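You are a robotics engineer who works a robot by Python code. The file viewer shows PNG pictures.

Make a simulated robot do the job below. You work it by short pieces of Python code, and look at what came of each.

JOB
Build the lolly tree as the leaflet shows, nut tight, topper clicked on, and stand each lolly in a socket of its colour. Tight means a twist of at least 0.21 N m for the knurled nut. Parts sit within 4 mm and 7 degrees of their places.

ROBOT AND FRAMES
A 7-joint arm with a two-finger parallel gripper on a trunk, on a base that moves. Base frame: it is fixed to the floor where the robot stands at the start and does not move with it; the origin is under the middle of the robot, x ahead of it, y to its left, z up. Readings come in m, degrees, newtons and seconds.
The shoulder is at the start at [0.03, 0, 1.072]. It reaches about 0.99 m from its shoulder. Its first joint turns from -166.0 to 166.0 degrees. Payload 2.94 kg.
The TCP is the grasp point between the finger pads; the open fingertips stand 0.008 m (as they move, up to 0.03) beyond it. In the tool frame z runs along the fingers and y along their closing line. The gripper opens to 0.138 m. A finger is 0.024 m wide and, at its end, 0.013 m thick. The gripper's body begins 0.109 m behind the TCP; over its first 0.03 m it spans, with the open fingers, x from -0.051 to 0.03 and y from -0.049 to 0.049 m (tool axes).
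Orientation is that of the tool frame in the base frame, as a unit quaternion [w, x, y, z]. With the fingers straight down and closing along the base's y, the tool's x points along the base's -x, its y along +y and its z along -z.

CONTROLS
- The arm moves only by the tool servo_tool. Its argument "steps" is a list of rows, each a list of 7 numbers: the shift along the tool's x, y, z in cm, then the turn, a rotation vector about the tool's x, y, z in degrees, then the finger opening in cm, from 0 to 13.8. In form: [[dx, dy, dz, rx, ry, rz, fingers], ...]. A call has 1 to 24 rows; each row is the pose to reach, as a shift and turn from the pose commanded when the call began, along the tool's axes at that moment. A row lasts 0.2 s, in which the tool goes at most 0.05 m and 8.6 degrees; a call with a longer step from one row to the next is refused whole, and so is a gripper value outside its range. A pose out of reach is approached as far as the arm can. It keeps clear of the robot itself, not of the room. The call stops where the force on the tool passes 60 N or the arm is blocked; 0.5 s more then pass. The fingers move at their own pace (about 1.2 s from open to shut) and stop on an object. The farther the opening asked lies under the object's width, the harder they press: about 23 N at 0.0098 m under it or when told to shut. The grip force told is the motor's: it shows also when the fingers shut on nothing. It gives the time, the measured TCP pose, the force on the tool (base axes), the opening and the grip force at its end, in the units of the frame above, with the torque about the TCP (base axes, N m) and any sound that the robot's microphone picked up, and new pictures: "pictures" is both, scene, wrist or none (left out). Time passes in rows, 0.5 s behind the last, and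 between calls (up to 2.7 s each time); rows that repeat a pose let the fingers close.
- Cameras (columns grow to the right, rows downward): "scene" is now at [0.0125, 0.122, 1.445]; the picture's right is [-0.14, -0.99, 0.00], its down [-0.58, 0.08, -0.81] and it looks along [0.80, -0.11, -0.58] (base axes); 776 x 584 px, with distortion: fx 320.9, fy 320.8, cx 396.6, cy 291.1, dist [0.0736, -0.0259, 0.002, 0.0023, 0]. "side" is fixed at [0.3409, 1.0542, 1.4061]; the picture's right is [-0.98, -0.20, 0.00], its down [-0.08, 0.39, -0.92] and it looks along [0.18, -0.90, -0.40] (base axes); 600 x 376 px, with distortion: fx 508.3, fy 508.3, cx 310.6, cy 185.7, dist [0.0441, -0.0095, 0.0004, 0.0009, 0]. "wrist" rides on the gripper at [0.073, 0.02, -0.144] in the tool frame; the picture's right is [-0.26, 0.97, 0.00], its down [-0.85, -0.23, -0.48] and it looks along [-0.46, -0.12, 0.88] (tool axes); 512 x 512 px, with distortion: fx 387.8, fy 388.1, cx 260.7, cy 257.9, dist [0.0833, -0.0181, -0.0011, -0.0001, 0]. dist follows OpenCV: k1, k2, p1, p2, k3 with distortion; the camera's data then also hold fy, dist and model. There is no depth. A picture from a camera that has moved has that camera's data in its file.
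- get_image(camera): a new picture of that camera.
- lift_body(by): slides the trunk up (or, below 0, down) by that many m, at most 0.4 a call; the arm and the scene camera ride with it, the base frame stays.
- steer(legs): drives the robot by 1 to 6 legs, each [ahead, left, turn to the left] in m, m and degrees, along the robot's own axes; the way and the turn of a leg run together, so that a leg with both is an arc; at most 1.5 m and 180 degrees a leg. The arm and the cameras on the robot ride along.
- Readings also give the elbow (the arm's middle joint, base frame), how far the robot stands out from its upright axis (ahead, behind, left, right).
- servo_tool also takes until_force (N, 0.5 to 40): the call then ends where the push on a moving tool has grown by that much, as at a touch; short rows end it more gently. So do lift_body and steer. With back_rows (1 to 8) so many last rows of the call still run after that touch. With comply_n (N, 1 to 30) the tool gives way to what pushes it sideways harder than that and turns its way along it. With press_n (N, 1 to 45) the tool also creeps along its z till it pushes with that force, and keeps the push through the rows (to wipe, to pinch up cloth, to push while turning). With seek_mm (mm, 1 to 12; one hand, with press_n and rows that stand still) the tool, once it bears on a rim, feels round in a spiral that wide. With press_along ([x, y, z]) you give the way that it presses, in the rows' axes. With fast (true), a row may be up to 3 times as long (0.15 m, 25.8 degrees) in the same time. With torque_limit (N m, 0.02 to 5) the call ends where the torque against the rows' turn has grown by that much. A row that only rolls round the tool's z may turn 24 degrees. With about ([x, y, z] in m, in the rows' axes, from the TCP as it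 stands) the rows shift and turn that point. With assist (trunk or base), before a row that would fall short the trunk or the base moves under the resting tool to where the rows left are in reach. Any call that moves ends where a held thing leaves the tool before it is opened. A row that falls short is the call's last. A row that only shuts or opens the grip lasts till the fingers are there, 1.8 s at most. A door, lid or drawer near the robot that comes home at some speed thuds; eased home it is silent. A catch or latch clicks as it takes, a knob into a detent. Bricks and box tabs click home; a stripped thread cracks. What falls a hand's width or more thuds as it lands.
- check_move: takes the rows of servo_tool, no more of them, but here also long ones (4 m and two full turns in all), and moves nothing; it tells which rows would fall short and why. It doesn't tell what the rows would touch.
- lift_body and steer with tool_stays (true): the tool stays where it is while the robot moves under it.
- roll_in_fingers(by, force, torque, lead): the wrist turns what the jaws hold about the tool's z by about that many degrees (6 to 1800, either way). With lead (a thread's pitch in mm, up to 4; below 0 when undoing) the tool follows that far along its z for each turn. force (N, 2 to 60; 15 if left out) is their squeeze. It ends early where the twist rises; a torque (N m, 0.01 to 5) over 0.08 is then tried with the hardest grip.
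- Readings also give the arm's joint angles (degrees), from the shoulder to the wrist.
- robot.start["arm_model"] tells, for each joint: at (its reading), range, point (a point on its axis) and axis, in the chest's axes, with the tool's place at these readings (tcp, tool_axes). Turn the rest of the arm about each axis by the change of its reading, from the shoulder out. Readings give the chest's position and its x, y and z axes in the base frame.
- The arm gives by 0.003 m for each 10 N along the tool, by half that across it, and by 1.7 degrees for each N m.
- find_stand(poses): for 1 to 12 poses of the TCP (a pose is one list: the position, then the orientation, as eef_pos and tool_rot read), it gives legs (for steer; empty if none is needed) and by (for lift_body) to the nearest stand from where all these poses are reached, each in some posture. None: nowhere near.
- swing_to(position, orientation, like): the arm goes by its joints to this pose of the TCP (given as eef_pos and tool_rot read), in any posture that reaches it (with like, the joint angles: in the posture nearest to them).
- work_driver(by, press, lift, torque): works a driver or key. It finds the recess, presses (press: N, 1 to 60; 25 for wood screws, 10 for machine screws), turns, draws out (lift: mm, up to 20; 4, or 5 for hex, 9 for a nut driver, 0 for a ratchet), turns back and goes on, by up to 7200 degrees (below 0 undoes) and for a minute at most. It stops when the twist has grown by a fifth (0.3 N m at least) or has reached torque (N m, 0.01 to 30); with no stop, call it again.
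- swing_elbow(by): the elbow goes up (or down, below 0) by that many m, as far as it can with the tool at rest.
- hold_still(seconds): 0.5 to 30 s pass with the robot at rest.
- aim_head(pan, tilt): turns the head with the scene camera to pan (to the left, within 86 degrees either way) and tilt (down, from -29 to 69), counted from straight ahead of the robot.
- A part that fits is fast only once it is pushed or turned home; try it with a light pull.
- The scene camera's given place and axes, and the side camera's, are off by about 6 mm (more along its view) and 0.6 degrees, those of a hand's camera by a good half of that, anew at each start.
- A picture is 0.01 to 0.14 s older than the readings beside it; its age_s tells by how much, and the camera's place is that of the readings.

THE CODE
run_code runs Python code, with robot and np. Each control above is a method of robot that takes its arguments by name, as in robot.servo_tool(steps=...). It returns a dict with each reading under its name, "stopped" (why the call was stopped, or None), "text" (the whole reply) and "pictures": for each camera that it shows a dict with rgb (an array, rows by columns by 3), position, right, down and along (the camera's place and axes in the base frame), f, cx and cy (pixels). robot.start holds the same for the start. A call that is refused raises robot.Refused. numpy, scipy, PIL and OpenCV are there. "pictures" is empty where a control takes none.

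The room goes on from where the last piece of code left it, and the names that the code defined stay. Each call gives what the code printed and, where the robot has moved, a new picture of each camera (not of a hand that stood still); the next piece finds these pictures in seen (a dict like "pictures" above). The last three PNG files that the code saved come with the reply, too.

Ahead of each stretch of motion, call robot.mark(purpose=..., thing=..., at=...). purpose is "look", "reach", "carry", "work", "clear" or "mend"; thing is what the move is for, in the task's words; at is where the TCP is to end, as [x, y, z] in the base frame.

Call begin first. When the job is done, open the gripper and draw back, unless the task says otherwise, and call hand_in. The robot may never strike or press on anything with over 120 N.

Request:
begin()

```text
The code runs in /workdir/runs/start0.
t: 0.0
eef_pos: [0.2476, -0.2413, 1.0417]
tool_rot: [0.0, 0.0, 1.0, 0.0]
ft_force: [-0.3, -0.1, 0.1]
torque: [0.0, 0.01, 0.0]
finger_gap: 0.1377
grasp_force: 0.0
joint angles: [14.3, -7.6, -31.1, 121.9, -4.3, 64.8, -43.3]
elbow: [0.0063, -0.009, 1.4303]
trunk travel left (down, up): [-0.292, 0.162]
robot x, y, heading: [0.0002, 0.0016, -0.1]
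stands out: [0.298, 0.283, 0.283, 0.334]
chest position: [0.0003, -0.0005, 1.0712]
chest axes: [[1.0, 0.0, 0.0], [0.0, 1.0, 0.0], [0.0, 0.0, 1.0]]
head pan, tilt: [-8.0, 35.8]
at 0 s; pictures: scene, wrist, side
```

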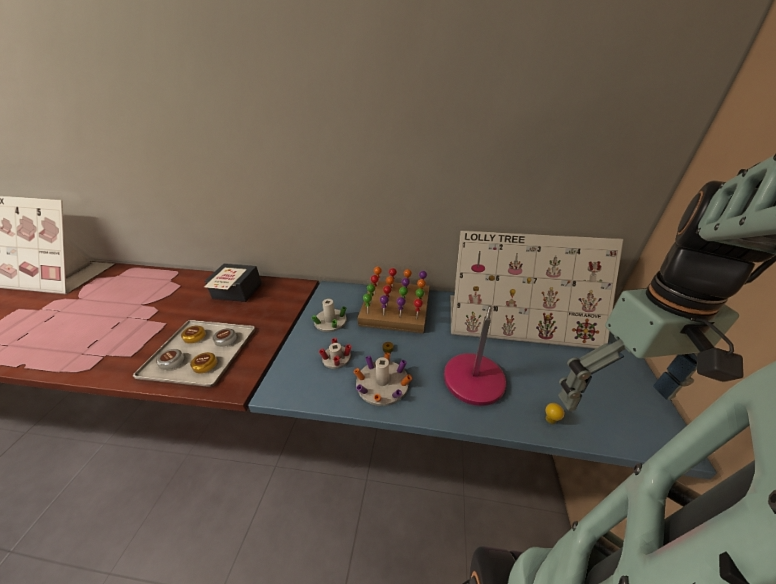

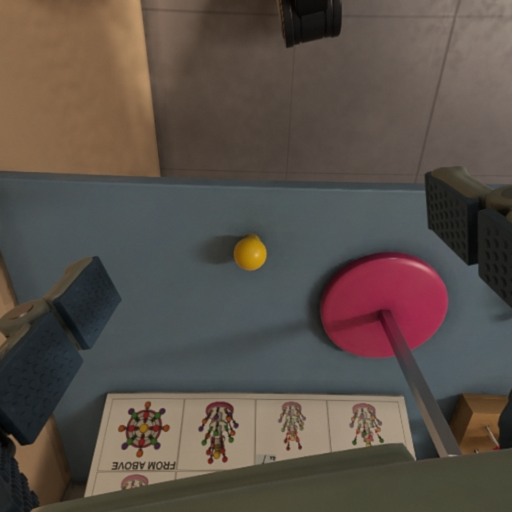

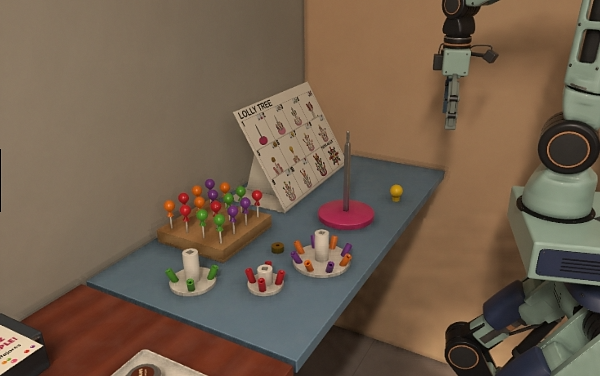

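```python
import cv2, os
from PIL import Image
print(os.getcwd())
print(robot.start.keys())
print(robot.start['arm_model'])
P=robot.start['pictures']
for k,v in P.items():
    print(k,{a:b for a,b in v.items() if a!='rgb'})
def crop(p,x0,y0,x1,y1,s,name):
    im=p['rgb'] if isinstance(p,dict) else p
    c=cv2.resize(np.ascontiguousarray(im[y0:y1,x0:x1]),None,fx=s,fy=s,interpolation=cv2.INTER_CUBIC)
    Image.fromarray(c).save(name)
crop(P['scene'],440,220,630,355,6,'a.png')
crop(P['scene'],300,255,520,415,5,'b.png')
crop(P['side'],145,70,420,310,4,'c.png')
```

```text
/workdir/runs/start0
dict_keys(['stopped', 'text', 't', 'eef_pos', 'tool_rot', 'ft_force', 'torque', 'finger_gap', 'grasp_force', 'joint angles', 'elbow', 'trunk travel left (down, up)', 'robot x, y, heading', 'stands out', 'chest position', 'chest axes', 'head pan, tilt', 'pictures', 'arm_model'])
{'at': [14.32, -7.64, -31.07, 121.85, -4.35, 64.76, -43.3], 'range': [[-164.0, 164.0], [-84.0, 118.0], [-147.0, 147.0], [2.0, 147.0], [-164.0, 164.0], [-115.0, 115.0], [-172.0, 172.0]], 'point': [[0.03, 0.0, -0.14], [0.03, 0.0, 0.0], [0.0161, 0.0035, 0.107], [0.0074, -0.0125, 0.3607], [0.0899, -0.0938, 0.3438], [0.2466, -0.2415, 0.2423], [0.2466, -0.2415, 0.1723]], 'axis': [[0.0, 0.0, -1.0], [0.2473, 0.9689, 0.0], [-0.1288, 0.0329, 0.9911], [0.7074, 0.7034, 0.0686], [0.6583, -0.6204, -0.4263], [0.6859, 0.7277, 0.0], [0.0001, 0.0, -1.0]], 'slides': [False, False, False, False, False, False, False], 'tcp': [0.2466, -0.2415, -0.0297], 'tool_axes': [[-1.0, 0.0, -0.0001], [0.0, 1.0, 0.0], [0.0001, 0.0, -1.0]]}
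scene {'position': array([0.0125, 0.122 , 1.445 ]), 'right': array([-0.139 , -0.9903,  0.    ]), 'down': array([-0.579 ,  0.0813, -0.8112]), 'along': array([ 0.8034, -0.1128, -0.5847]), 'f': 320.9, 'cx': 396.6, 'cy': 291.1, 'fy': 320.8, 'dist': array([ 0.0736, -0.0259,  0.002 ,  0.0023,  0.    ]), 'model': 'radial', 'age_s': 0.052}
wrist {'position': array([ 0.1741, -0.2221,  1.1864]), 'right': array([ 2.621e-01,  9.651e-01, -5.000e-04]), 'down': array([ 0.849 , -0.2304,  0.4754]), 'along': array([ 0.4586, -0.125 , -0.8798]), 'f': 387.8, 'cx': 260.7, 'cy': 257.9, 'fy': 388.1, 'dist': array([ 0.0833, -0.0181, -0.0011, -0.0001,  0.    ]), 'model': 'radial', 'age_s': 0.036}
side {'position': array([0.3409, 1.0542, 1.4061]), 'right': array([-0.9798, -0.1998,  0.    ]), 'down': array([-0.08  ,  0.3925, -0.9163]), 'along': array([ 0.183 , -0.8978, -0.4006]), 'f': 508.3, 'cx': 310.6, 'cy': 185.7, 'fy': 508.3, 'dist': array([ 0.0441, -0.0095,  0.0004,  0.0009,  0.    ]), 'model': 'radial', 'age_s': 0.076}
at 0 s; pictures: a.png, b.png, c.png
```

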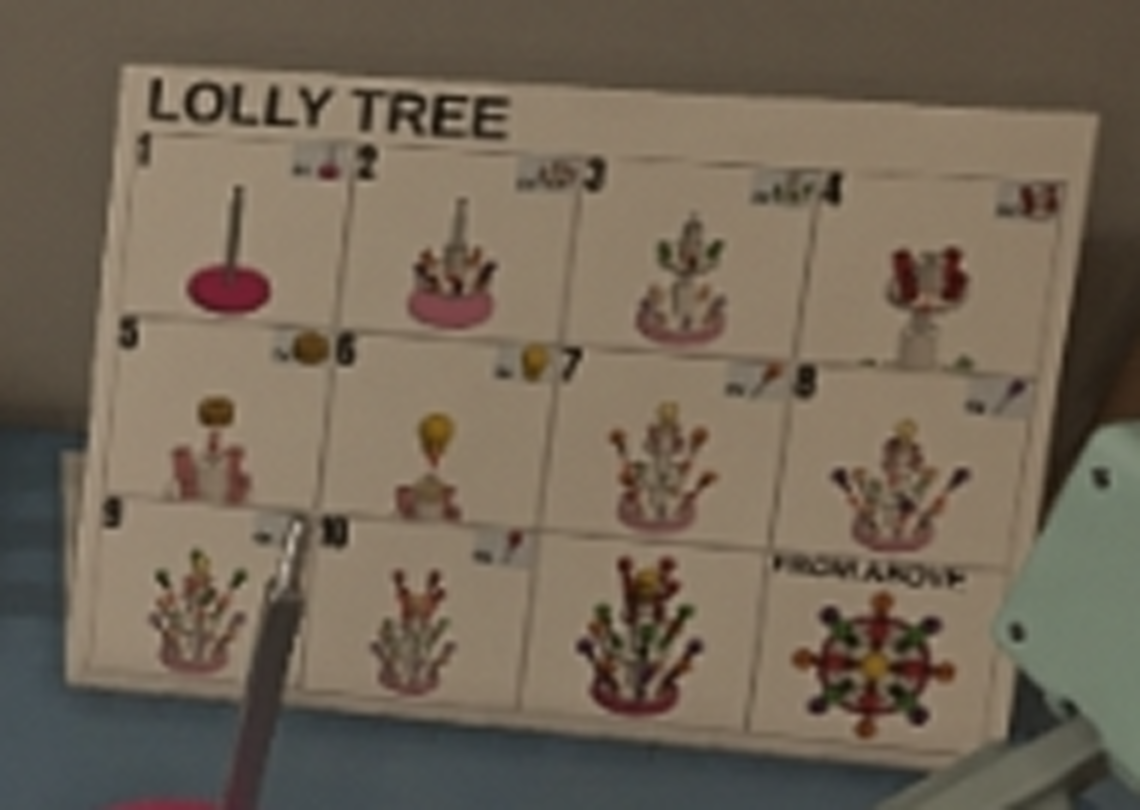

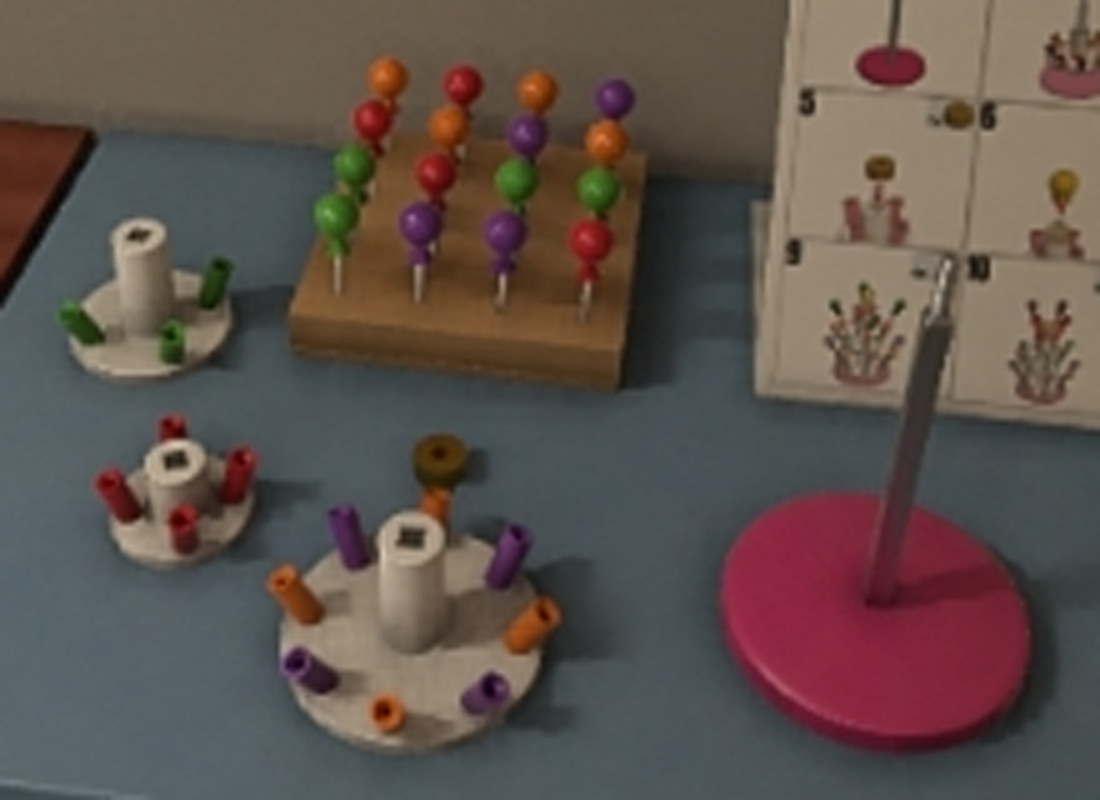

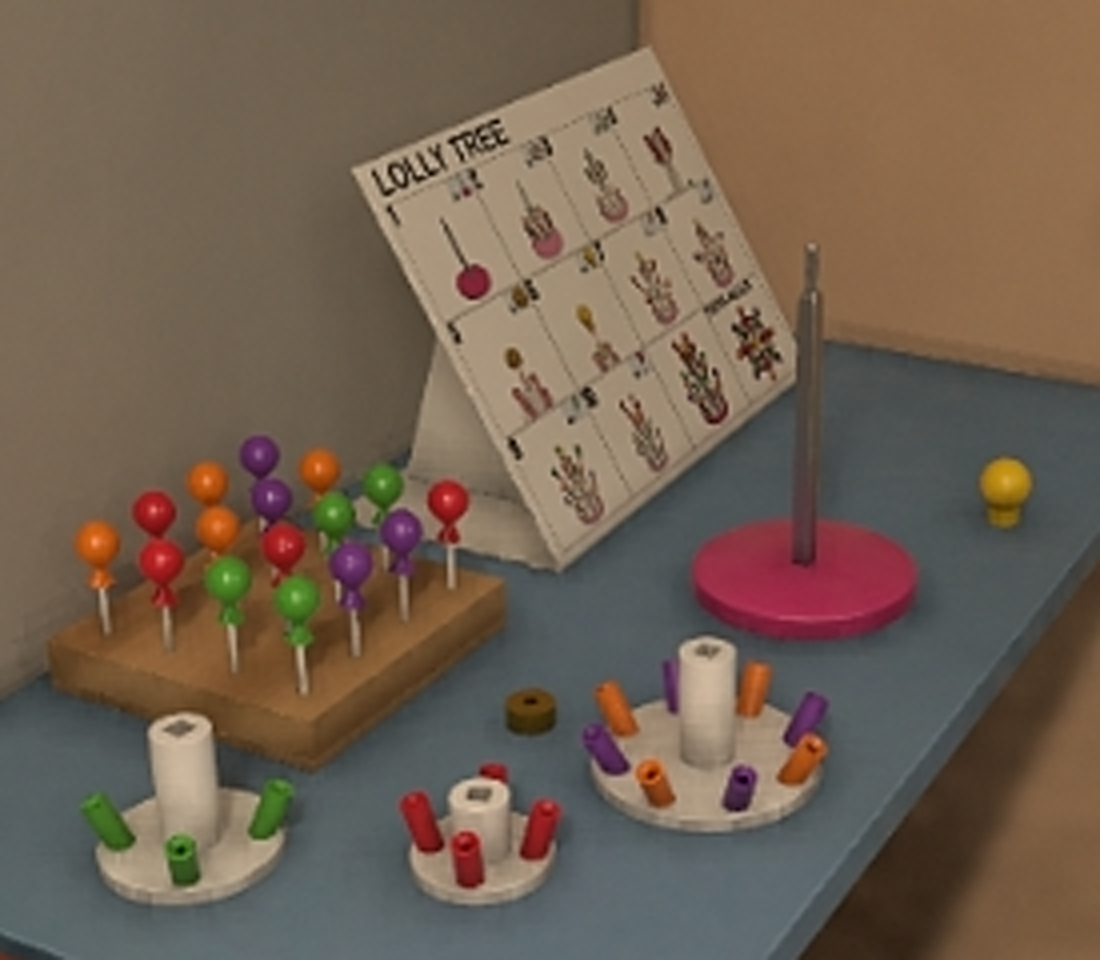

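```python
from scipy.spatial.transform import Rotation as Rot
from scipy.optimize import least_squares
np.set_printoptions(precision=4,suppress=True,linewidth=150)
def Kof(p): return np.array([[p['f'],0,p['cx']],[0,p.get('fy',p['f']),p['cy']],[0,0,1.]])
def Rof(p):
    M=np.array([p['right'],p['down'],p['along']],float)
    U,S,Vt=np.linalg.svd(M); return U@Vt
def proj(p,X):
    X=np.atleast_2d(np.array(X,float))
    c=(X-p['position'])@Rof(p).T
    x=c[:,0]/c[:,2]; y=c[:,1]/c[:,2]
    k1,k2,p1,p2,k3=p['dist']; r2=x*x+y*y
    d=1+k1*r2+k2*r2*r2+k3*r2**3
    xd=x*d+2*p1*x*y+p2*(r2+2*x*x); yd=y*d+p1*(r2+2*y*y)+2*p2*x*y
    return np.stack([p['f']*xd+p['cx'],p['fy']*yd+p['cy']],1)
def ray(p,uv):
    uv=np.array(uv,float).reshape(-1,1,2)
    n=cv2.undistortPointsIter(uv,Kof(p),np.array(p['dist'],float),None,None,(3,50,1e-9)).reshape(-1,2)
    d=np.c_[n,np.ones(len(n))]@Rof(p)
    d/=np.linalg.norm(d,axis=1,keepdims=True)
    return d[0] if len(d)==1 else d
def onz(p,uv,z):
    d=np.atleast_2d(ray(p,uv)); t=(z-p['position'][2])/d[:,2]
    r=p['position']+d*t[:,None]
    return r[0] if len(r)==1 else r
def tri(obs):
    A=np.zeros((3,3));b=np.zeros(3)
    for p,uv in obs:
        d=ray(p,uv);M=np.eye(3)-np.outer(d,d);A+=M;b+=M@p['position']
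    X=np.linalg.solve(A,b)
    res=[np.linalg.norm(np.cross(X-p['position'],ray(p,uv))) for p,uv in obs]
    return X,np.array(res)
S0,D0,W0=P['scene'],P['side'],P['wrist']
def cb(x,y): return ((x+.5)/5-.5+300,(y+.5)/5-.5+255)
def cc(x,y): return ((x+.5)/4-.5+145,(y+.5)/4-.5+70)
pts={'big':((411,537),(708,650)),'red':((176,460),(480,794)),'green':((139,235),(181,728)),'nut':((440,454),(531,702)),
'poletop':((948,257),(812,246)),'shoulder':((937,318),(811,292)),'polebot':((880,600),(804,562)),
'L00':((336,214),(297,597)),'L03':((591,241),(448,499)),'L30':((388,77),(97,542)),'L33':((615,98),(259,454)),'blockc':((290,316),(315,727))}
for k,(a,b) in pts.items():
    print(k,*tri([(S0,cb(*a)),(D0,cc(*b))]))
print('topper',*tri([(S0,(554.5,411)),(D0,cc(1005,484)),(W0,(250,254))]))
print('polebot',*tri([(S0,cb(880,600)),(D0,cc(804,562)),(W0,(385,314))]))
crop(W0,80,380,420,512,4,'a.png')
crop(W0,220,220,460,400,5,'b.png')
```

```text
big [0.5178 0.0867 0.8704] [0.0065 0.0065]
red [0.616  0.1996 0.8371] [0.0069 0.0069]
green [0.767  0.2193 0.8704] [0.0069 0.0069]
nut [0.6265 0.0614 0.8111] [0.0069 0.0069]
poletop [ 0.4933 -0.1346  1.0335] [0.0045 0.0045]
shoulder [ 0.4926 -0.135   1.0028] [0.0035 0.0035]
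polebot [ 0.4947 -0.1375  0.8179] [0.0068 0.0068]
L00 [0.7462 0.1056 0.8897] [0.0064 0.0064]
L03 [ 0.7012 -0.0337  0.8906] [0.0057 0.0057]
L30 [0.886  0.063  0.8908] [0.007 0.007]
L33 [ 0.8411 -0.0764  0.8915] [0.0064 0.0064]
blockc [0.7298 0.1371 0.8284] [0.0085 0.0085]
topper [ 0.3709 -0.2785  0.8182] [0.0162 0.0039 0.0129]
polebot [ 0.4954 -0.1474  0.8076] [0.0133 0.0041 0.0101]
at 0 s; pictures: a.png, b.png
```

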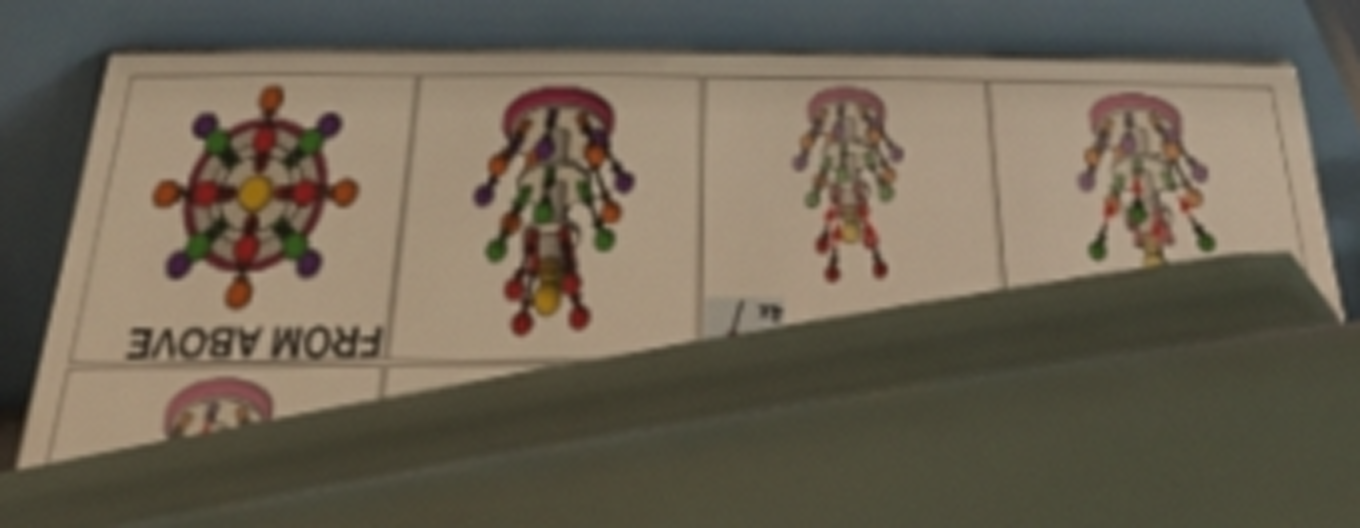

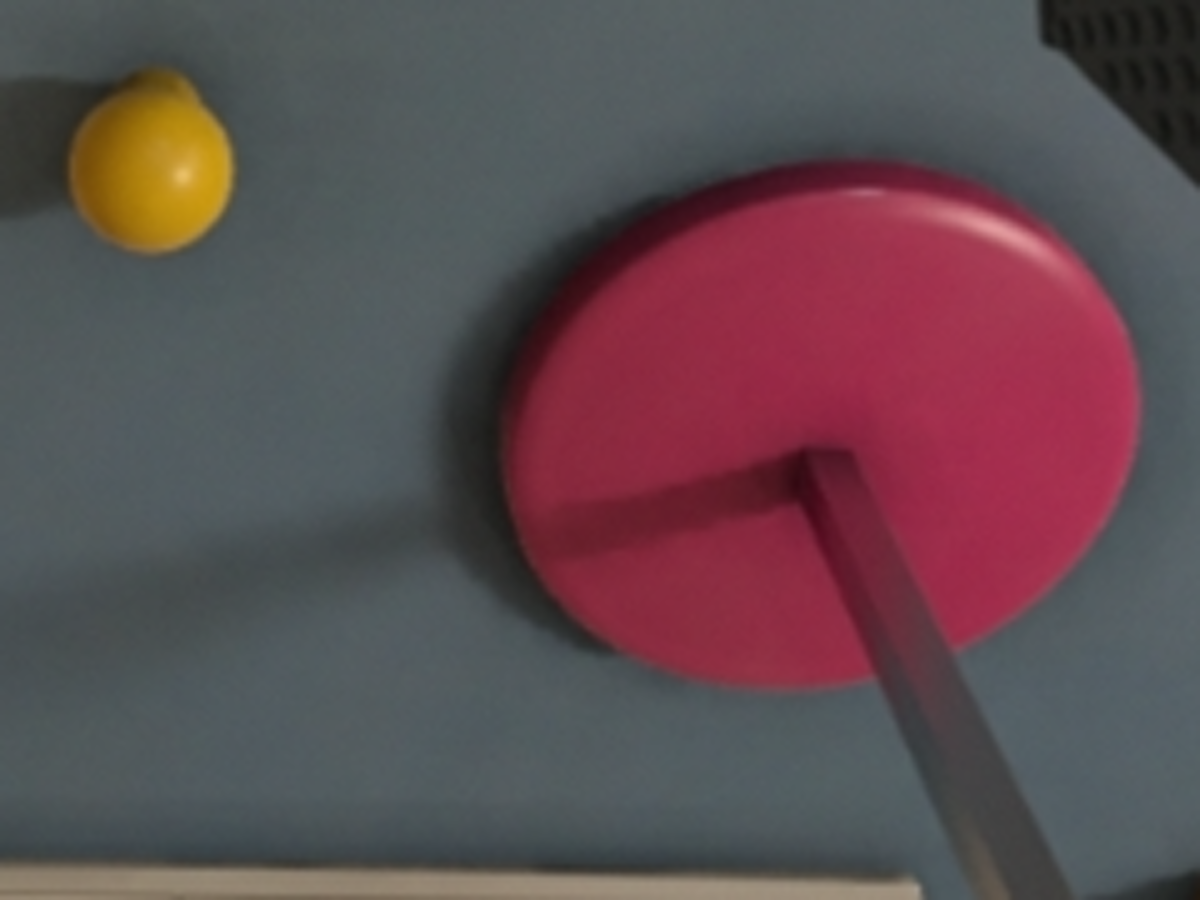

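```python
zt=0.795
for uv in [(250,407),(400,428),(640,462)]: print('edge S',onz(S0,uv,zt))
for uv in [(297,365),(444,171),(86,282)]: print('edge D',onz(D0,uv,zt))
for uv in [(5,178),(420,190)]: print('edge W',onz(W0,uv,zt))
print('leaf bottom',onz(S0,(451,334),zt),onz(D0,cc(557,570),zt),onz(W0,(404,396),zt),onz(W0,(107,393),zt))
print('leaf top', tri([(S0,(460.3,230.5)),(D0,cc(354,166))]), tri([(S0,(622.8,238.6)),(D0,cc(651,46))]))
im=D0['rgb'].copy()
im=cv2.resize(im,None,fx=2,fy=2,interpolation=cv2.INTER_CUBIC)
for x in np.arange(0,0.35,0.05):
    for y,col in [(0.0,(255,0,0)),(0.12,(0,255,0))]:
        for z in [0.5,0.6,0.7,0.8,0.9]:
            u=proj(D0,[x,y,z])[0]*2+.5
            cv2.circle(im,tuple(np.round(u).astype(int)),2,col,-1)
Image.fromarray(im).save('a.png')
down=[0,0,1,0]
poses=[[0.37,-0.28,0.83]+down,[0.49,-0.14,1.13]+down,[0.886,0.063,0.96]+down,[0.841,-0.076,0.96]+down,[0.767,0.22,0.86]+down,[0.518,0.087,0.86]+down]
print(robot.find_stand(poses=poses)['text'])
```

```text
edge S [0.5057 0.3905 0.795 ]
edge S [0.4046 0.0598 0.795 ]
edge S [ 0.2794 -0.3916  0.795 ]
edge D [0.4942 0.4153 0.795 ]
edge D [ 0.2252 -0.516   0.795 ]
edge D [0.9785 0.268  0.795 ]
edge W [ 0.2235 -0.5012  0.795 ]
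edge W [ 0.3444 -0.098   0.795 ]
leaf bottom [ 0.6722 -0.1304  0.795 ] [ 0.655  -0.1278  0.795 ] [ 0.6404 -0.1429  0.795 ] [ 0.527  -0.5378  0.795 ]
leaf top (array([ 0.7953, -0.1642,  1.0586]), array([0.0036, 0.0036])) (array([ 0.6791, -0.5456,  1.0618]), array([0.0037, 0.0037]))
legs: [[0.225, 0.0, 0.0], [0.0, 0.0, -15.0]]
by: 0.1
at 0 s; pictures: scene, wrist, side, a.png
```

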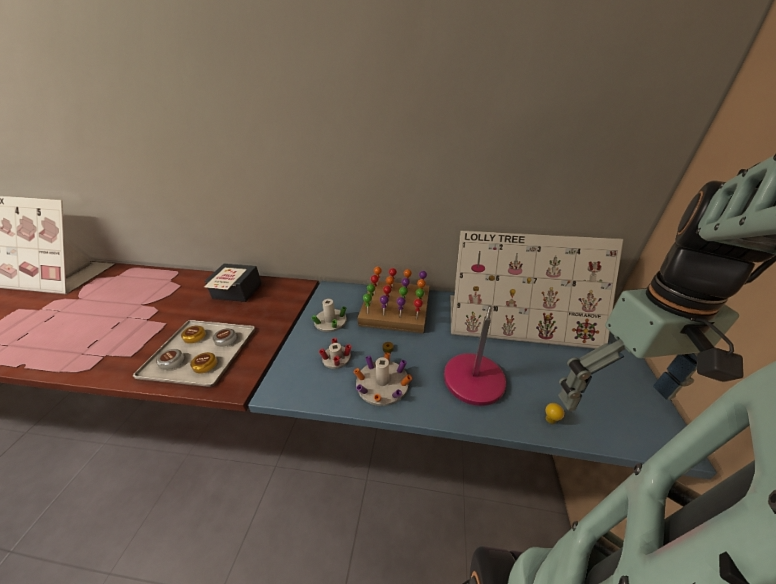

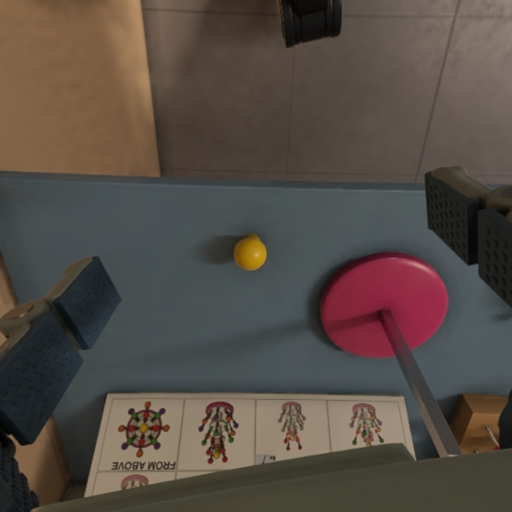

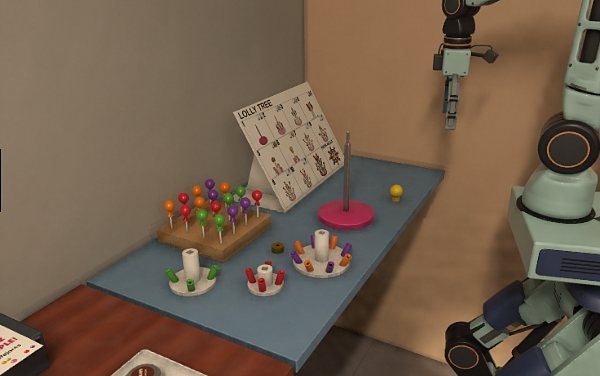

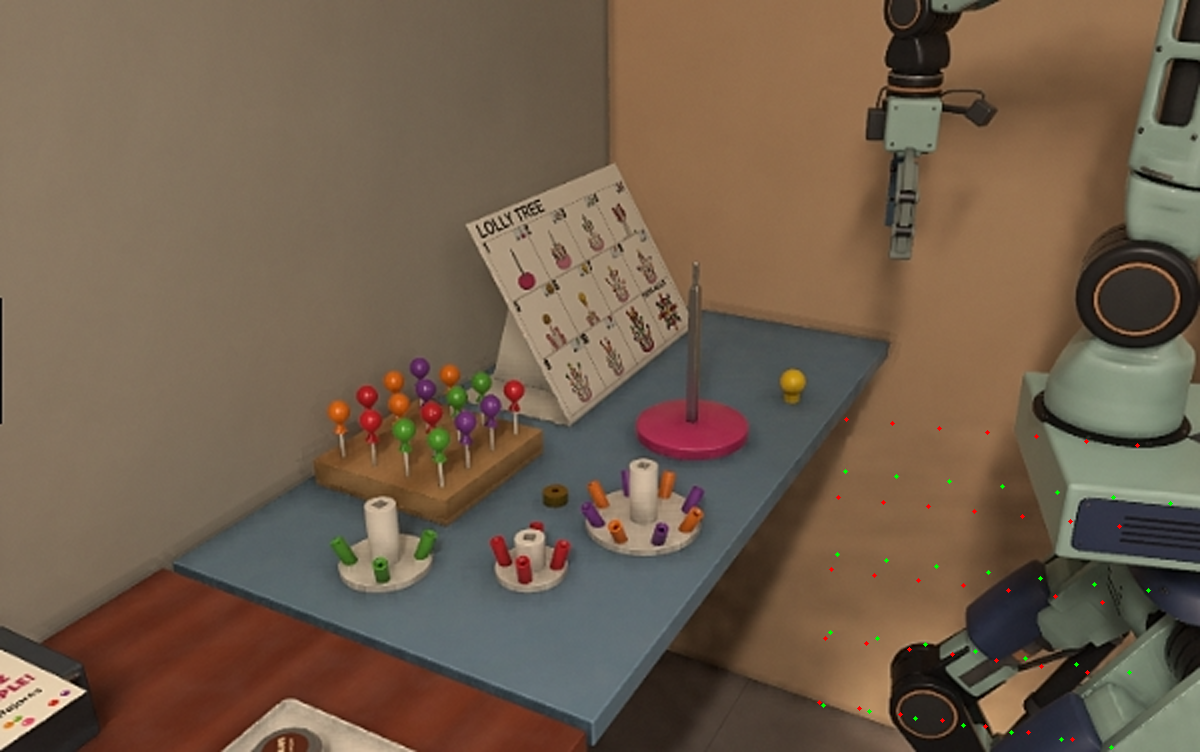

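```python
AM=robot.start['arm_model']
q0=np.radians(AM['at']); QL=np.radians(np.array(AM['range']))
AX=np.array(AM['axis']); AX/=np.linalg.norm(AX,axis=1,keepdims=True); PT=np.array(AM['point'])
T0R=np.array(AM['tool_axes']).T; T0p=np.array(AM['tcp'])
def rodr(a,t):
    K=np.array([[0,-a[2],a[1]],[a[2],0,-a[0]],[-a[1],a[0],0]])
    return np.eye(3)+np.sin(t)*K+(1-np.cos(t))*K@K
def fk(q,full=False):
    R=np.eye(3);p=np.zeros(3);ax=[];pt=[]
    for i in range(7):
        ax.append(R@AX[i]);pt.append(R@PT[i]+p)
        Ri=rodr(AX[i],q[i]-q0[i]);pi=PT[i]-Ri@PT[i]
        p=R@pi+p;R=R@Ri
    if full: return R@T0p+p,R@T0R,np.array(ax),np.array(pt)
    return R@T0p+p,R@T0R
def ik(p,R,qi,it=80,qpref=None):
    q=qi.copy()
    for k in range(it):
        pp,RR,ax,pt=fk(q,True)
        e=np.r_[p-pp,0.3*Rot.from_matrix(R@RR.T).as_rotvec()]
        if np.linalg.norm(e)<2e-4: break
        J=np.r_[np.cross(ax,pp-pt).T,0.3*ax.T]
        dq=J.T@np.linalg.solve(J@J.T+1e-4*np.eye(6),e)
        dq*=min(1,0.3/np.abs(dq).max())
        q=np.clip(q+dq,QL[:,0],QL[:,1])
    return q,np.linalg.norm(e)
for a in [2,20,40,60,100,130,140,147]:
    q=q0.copy();q[3]=np.radians(a);_,_,ax,pt=fk(q,True);print(a,np.linalg.norm(pt[5]-pt[1]))
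TH=np.radians(-16.1); U=np.array([np.cos(TH),np.sin(TH),0]); V=np.array([-np.sin(TH),np.cos(TH),0]); Z=np.array([0,0,1.])
for k,(a,b) in pts.items():
    X=tri([(S0,cb(*a)),(D0,cc(*b))])[0]; print(k,np.array([X@U,X@V,X[2]]))
# socket mouths / feet
sk={'big_oL':((285,572),(652,768)),'big_pFL':((297,662),(741,776)),'big_oF':((386,714),(812,745)),'big_pFR':((492,690),(818,699)),'big_oR':((546,608),(758,668)),'big_pBL':((343,512),(595,733)),'big_oB':((436,495),(607,688)),
'red_L':((108,480),(466,843)),'red_F':((182,516),(546,808)),'red_R':((243,457),(493,771)),'red_B':((172,423),(414,799)),
'gr_F':((173,334),(281,788)),'gr_L':((70,312),(180,848))}
for k,(a,b) in sk.items():
    X,r=tri([(S0,cb(*a)),(D0,cc(*b))]); print(k,np.array([X@U,X@V,X[2]]),r)
```

```text
2 0.7110979744773204
20 0.7111045360511452
40 0.6905943743416659
60 0.6491055419604723
100 0.5088384020520943
130 0.36216441713158215
140 0.30725237774365405
147 0.2674046352600664
big [0.4735 0.2269 0.8704]
red [0.5365 0.3626 0.8371]
green [0.6761 0.4234 0.8704]
nut [0.5849 0.2327 0.8111]
poletop [0.5113 0.0075 1.0335]
shoulder [0.5107 0.0069 1.0028]
polebot [0.5134 0.0051 0.8179]
L00 [0.6877 0.3084 0.8897]
L03 [0.6831 0.162  0.8906]
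L30 [0.8337 0.3062 0.8908]
L33 [0.8293 0.1598 0.8915]
blockc [0.6631 0.3341 0.8284]
big_oL [0.4759 0.2906 0.831 ] [0.0081 0.0081]
big_pFL [0.4305 0.2735 0.828 ] [0.0062 0.0062]
big_oF [0.4095 0.2278 0.8278] [0.0058 0.0058]
big_pFR [0.4264 0.1825 0.8293] [0.0067 0.0067]
big_oR [0.4736 0.1634 0.8289] [0.0082 0.0082]
big_pBL [0.5204 0.2715 0.8291] [0.007 0.007]
big_oB [0.5377 0.2267 0.8299] [0.007 0.007]
red_L [0.5241 0.3955 0.8308] [0.0068 0.0068]
red_F [0.5048 0.3505 0.8312] [0.0071 0.0071]
red_R [0.549  0.3311 0.8302] [0.0075 0.0075]
red_B [0.5685 0.3751 0.8314] [0.0065 0.0065]
gr_F [0.6379 0.3962 0.8305] [0.0073 0.0073]
gr_L [0.6499 0.4618 0.8293] [0.0072 0.0072]
at 0 s; pictures: none, as the robot has not moved
```

```python
import pickle
from scipy.interpolate import PchipInterpolator, CubicSpline
from scipy.spatial.transform import Slerp, RotationSpline
ST=dict(robot.start); VIEWS=[]; LOG=[]
def q2R(q): return Rot.from_quat([q[1],q[2],q[3],q[0]]).as_matrix()
def R2q(R): q=Rot.from_matrix(R).as_quat(); return [q[3],q[0],q[1],q[2]]
def cur(): return np.array(ST['eef_pos'],float),q2R(ST['tool_rot'])
FING=13.8
def uvz(u,v,z): return u*U+v*V+z*Z
def touv(X): X=np.array(X); return np.stack([X@U,X@V,X[...,2]],-1)
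def Rz(d): return Rot.from_euler('z',d,degrees=True).as_matrix()
def Ry(d): return Rot.from_euler('y',d,degrees=True).as_matrix()
def Rx(d): return Rot.from_euler('x',d,degrees=True).as_matrix()
RD=np.diag([-1.,1,-1])
def tool(yaw,tilt=0): return Rz(yaw)@Ry(-tilt)@RD   # fingers lean towards heading 'yaw' by tilt
def addview(tag,r):
    p,R=np.array(r['eef_pos'],float),q2R(r['tool_rot'])
    v=dict(tag=tag,p=p,R=R,gap=r['finger_gap'],pics=r['pictures'],q=r['joint angles']); VIEWS.append(v); return v
addview('start',robot.start)
def rows_of(poses):
    p0,R0=cur(); out=[]
    for p,R,f in poses:
        out.append(list(R0.T@(p-p0)*100)+list(np.degrees(Rot.from_matrix(R0.T@R).as_rotvec()))+[float(f)])
    return [[round(float(x),4) for x in r] for r in out]
def path(wps,f=None,step=0.04,ang=7.0,nmin=2,fspan=(0,1),start=None):
    """smooth path from the present pose through waypoints [(p,R)], corners rounded"""
    p0,R0=cur() if start is None else start
    ps=[p0]+[np.array(w[0],float) for w in wps]; Rs=[R0]+[w[1] for w in wps]
    d=[max(np.linalg.norm(ps[i+1]-ps[i])/step,np.degrees(Rot.from_matrix(Rs[i].T@Rs[i+1]).magnitude())/ang,1e-3) for i in range(len(wps))]
    s=np.r_[0,np.cumsum(d)]
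    pf=PchipInterpolator(s,touv(np.array(ps))) if len(ps)>2 else (lambda t: touv(ps[0]+(ps[1]-ps[0])*(np.array(t)/s[-1])[...,None]))
    sl=Slerp(s,Rot.from_matrix(Rs))
    ss=np.linspace(0,s[-1],400); PP=pf(ss); RR=sl(ss)
    c=np.r_[0,np.cumsum(np.maximum(np.linalg.norm(np.diff(PP,axis=0),axis=1)/step,np.degrees((RR[:-1].inv()*RR[1:]).magnitude())/ang)+1e-9)]
    n=max(nmin,int(np.ceil(c[-1]+1.2)))
    w=np.ones(n)
    if n>=3: w[0]=0.55; w[-1]=0.35
    if n>=6: w[-2]=0.8
    t=np.cumsum(w)/w.sum(); sr=np.minimum(np.interp(t*c[-1],c,ss),s[-1])
    f1=FING if f is None else f
    out=[]
    for ti,si in zip(t,sr):
        a=np.clip((ti-fspan[0])/(fspan[1]-fspan[0]),0,1)
        x=pf(si); out.append((uvz(*x),sl(si).as_matrix(),FING+(f1-FING)*a))
    return out
def brief(r):
    p=np.array(r['eef_pos']);print('t',r['t'],'pos',p,'uvz',touv(p),'F',r['ft_force'],'T',r['torque'],'gap',r['finger_gap'],'gf',r['grasp_force'],'q',r['joint angles'],'stopped',r['stopped'])
    ex=[l for l in r['text'].split('\n') if l.split(':')[0] not in ('t','eef_pos','tool_rot','ft_force','torque','finger_gap','grasp_force','joint angles','elbow','trunk travel left (down, up)','robot x, y, heading','stands out','chest position','chest axes','head pan, tilt')]
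    if ex: print('  |',' | '.join(ex))
def run(poses,tag=None,pics='both',**kw):
    global FING
    r=robot.servo_tool(steps=rows_of(poses),pictures=pics if tag else 'none',**kw)
    ST.update(r); FING=poses[-1][2]; LOG.append({k:v for k,v in r.items() if k!='pictures'}); brief(r)
    if tag: addview(tag,r)
    return r
def chk(poses):
    r=robot.check_move(steps=rows_of(poses)); print(r['text']); return r
R30=tool(-16.1,30); print(R30)
M=uvz(0.355,0.03,1.02)
G=uvz(0.473,0.22,0.857); A=G-0.14*R30[:,2]
chk([(M,R30,10),(A,R30,8),(G,R30,6)])
robot.mark(purpose='reach',thing='big tier',at=list(G))
pp=path([(M,R30)],f=13.8); print(len(pp))
r=run(pp,'M')
print(np.degrees(Rot.from_matrix(cur()[1].T@R30).as_rotvec()),cur()[0]-M)
Image.fromarray(cv2.resize(r['pictures']['wrist']['rgb'][::-1,::-1],None,fx=2.5,fy=2.5,interpolation=cv2.INTER_CUBIC)).save('a.png')
```

```text
[[-0.8321  0.2773  0.4804]
 [ 0.2402  0.9608 -0.1387]
 [-0.5     0.     -0.866 ]]
would fall short: row 1 (row 1: joint 4 at its end (1 is at the shoulder); short by 0.01 m and 2.0 degrees; another posture of the arm reaches the last pose; with assist the robot looks for a place from which the rows are in reach)
7
t 2.5 pos [ 0.3488 -0.0706  1.0218] uvz [0.3547 0.0289 1.0218] F [-0.3, -0.5, -0.5] T [0.0, 0.01, 0.01] gap 0.1377 gf 0.0 q [-0.1, -25.7, -7.5, 146.7, -15.2, 30.2, 19.9] stopped None
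  | joints allow a turn about the tool's z of: [0.0, 0.0]
[ 0.0019 -0.2687  0.0405] [-0.0006 -0.001   0.0018]
at 3 s; pictures: scene, wrist, side, a.png
```

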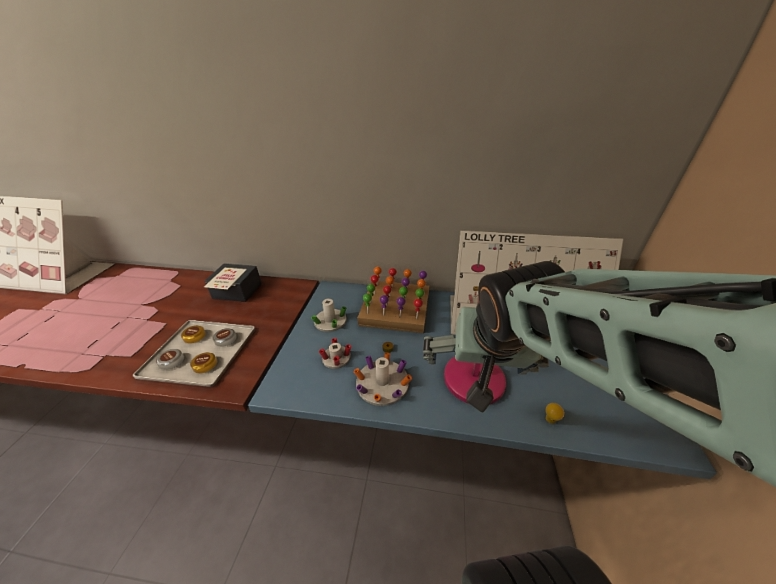

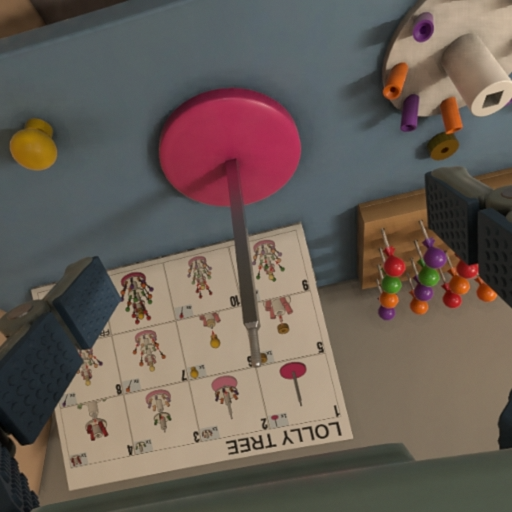

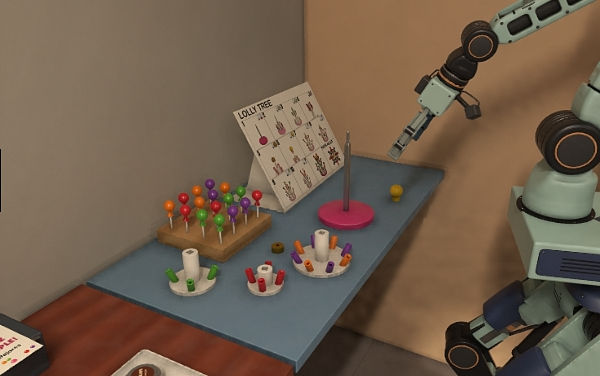

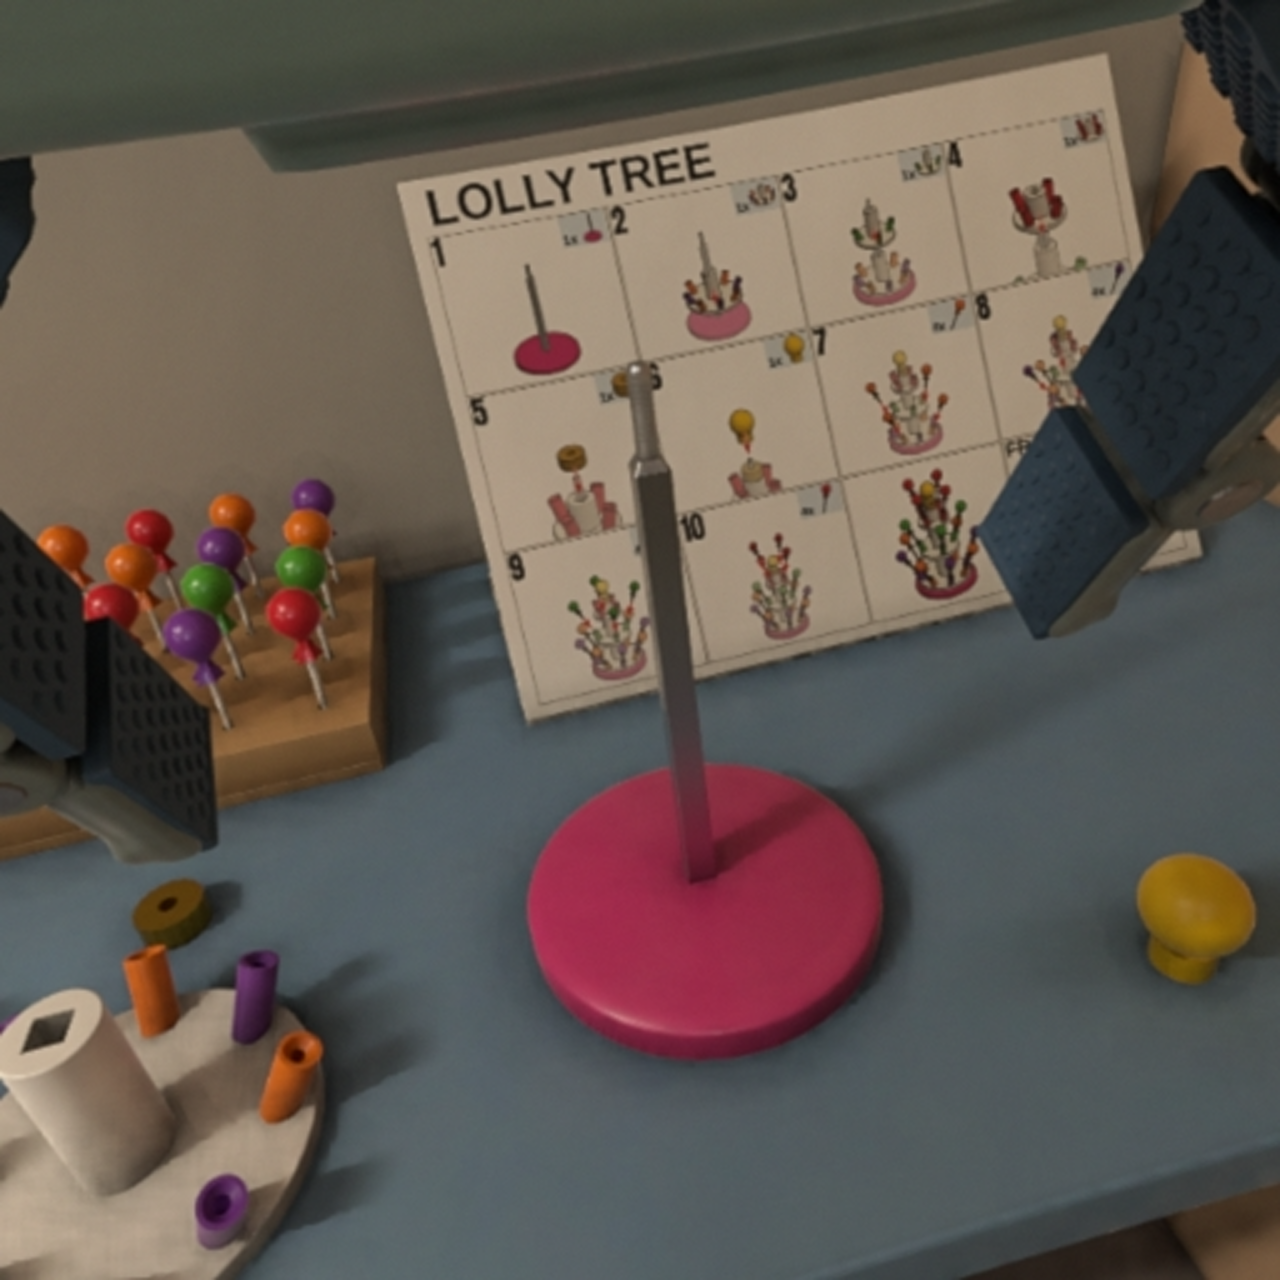

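```python
pp=path([(A,R30)],f=7.0); print(len(pp))
c=chk(pp)
r=run(pp,'A_big')
def big(p,name='a.png',s=2.5): Image.fromarray(cv2.resize(p['rgb'][::-1,::-1],None,fx=s,fy=s,interpolation=cv2.INTER_CUBIC)).save(name)
big(r['pictures']['wrist'])
```

```text
7
every row is in reach
t 5.2 pos [0.4465 0.1014 0.9753] uvz [0.4009 0.2212 0.9753] F [0.3, -0.1, -1.0] T [-0.03, 0.01, -0.03] gap 0.0694 gf 0.0 q [-31.5, 1.4, -5.3, 132.9, -43.4, 29.5, 77.7] stopped None
  | joints allow a turn about the tool's z of: [90.0, -250.0]
at 5 s; pictures: scene, wrist, side, a.png
```

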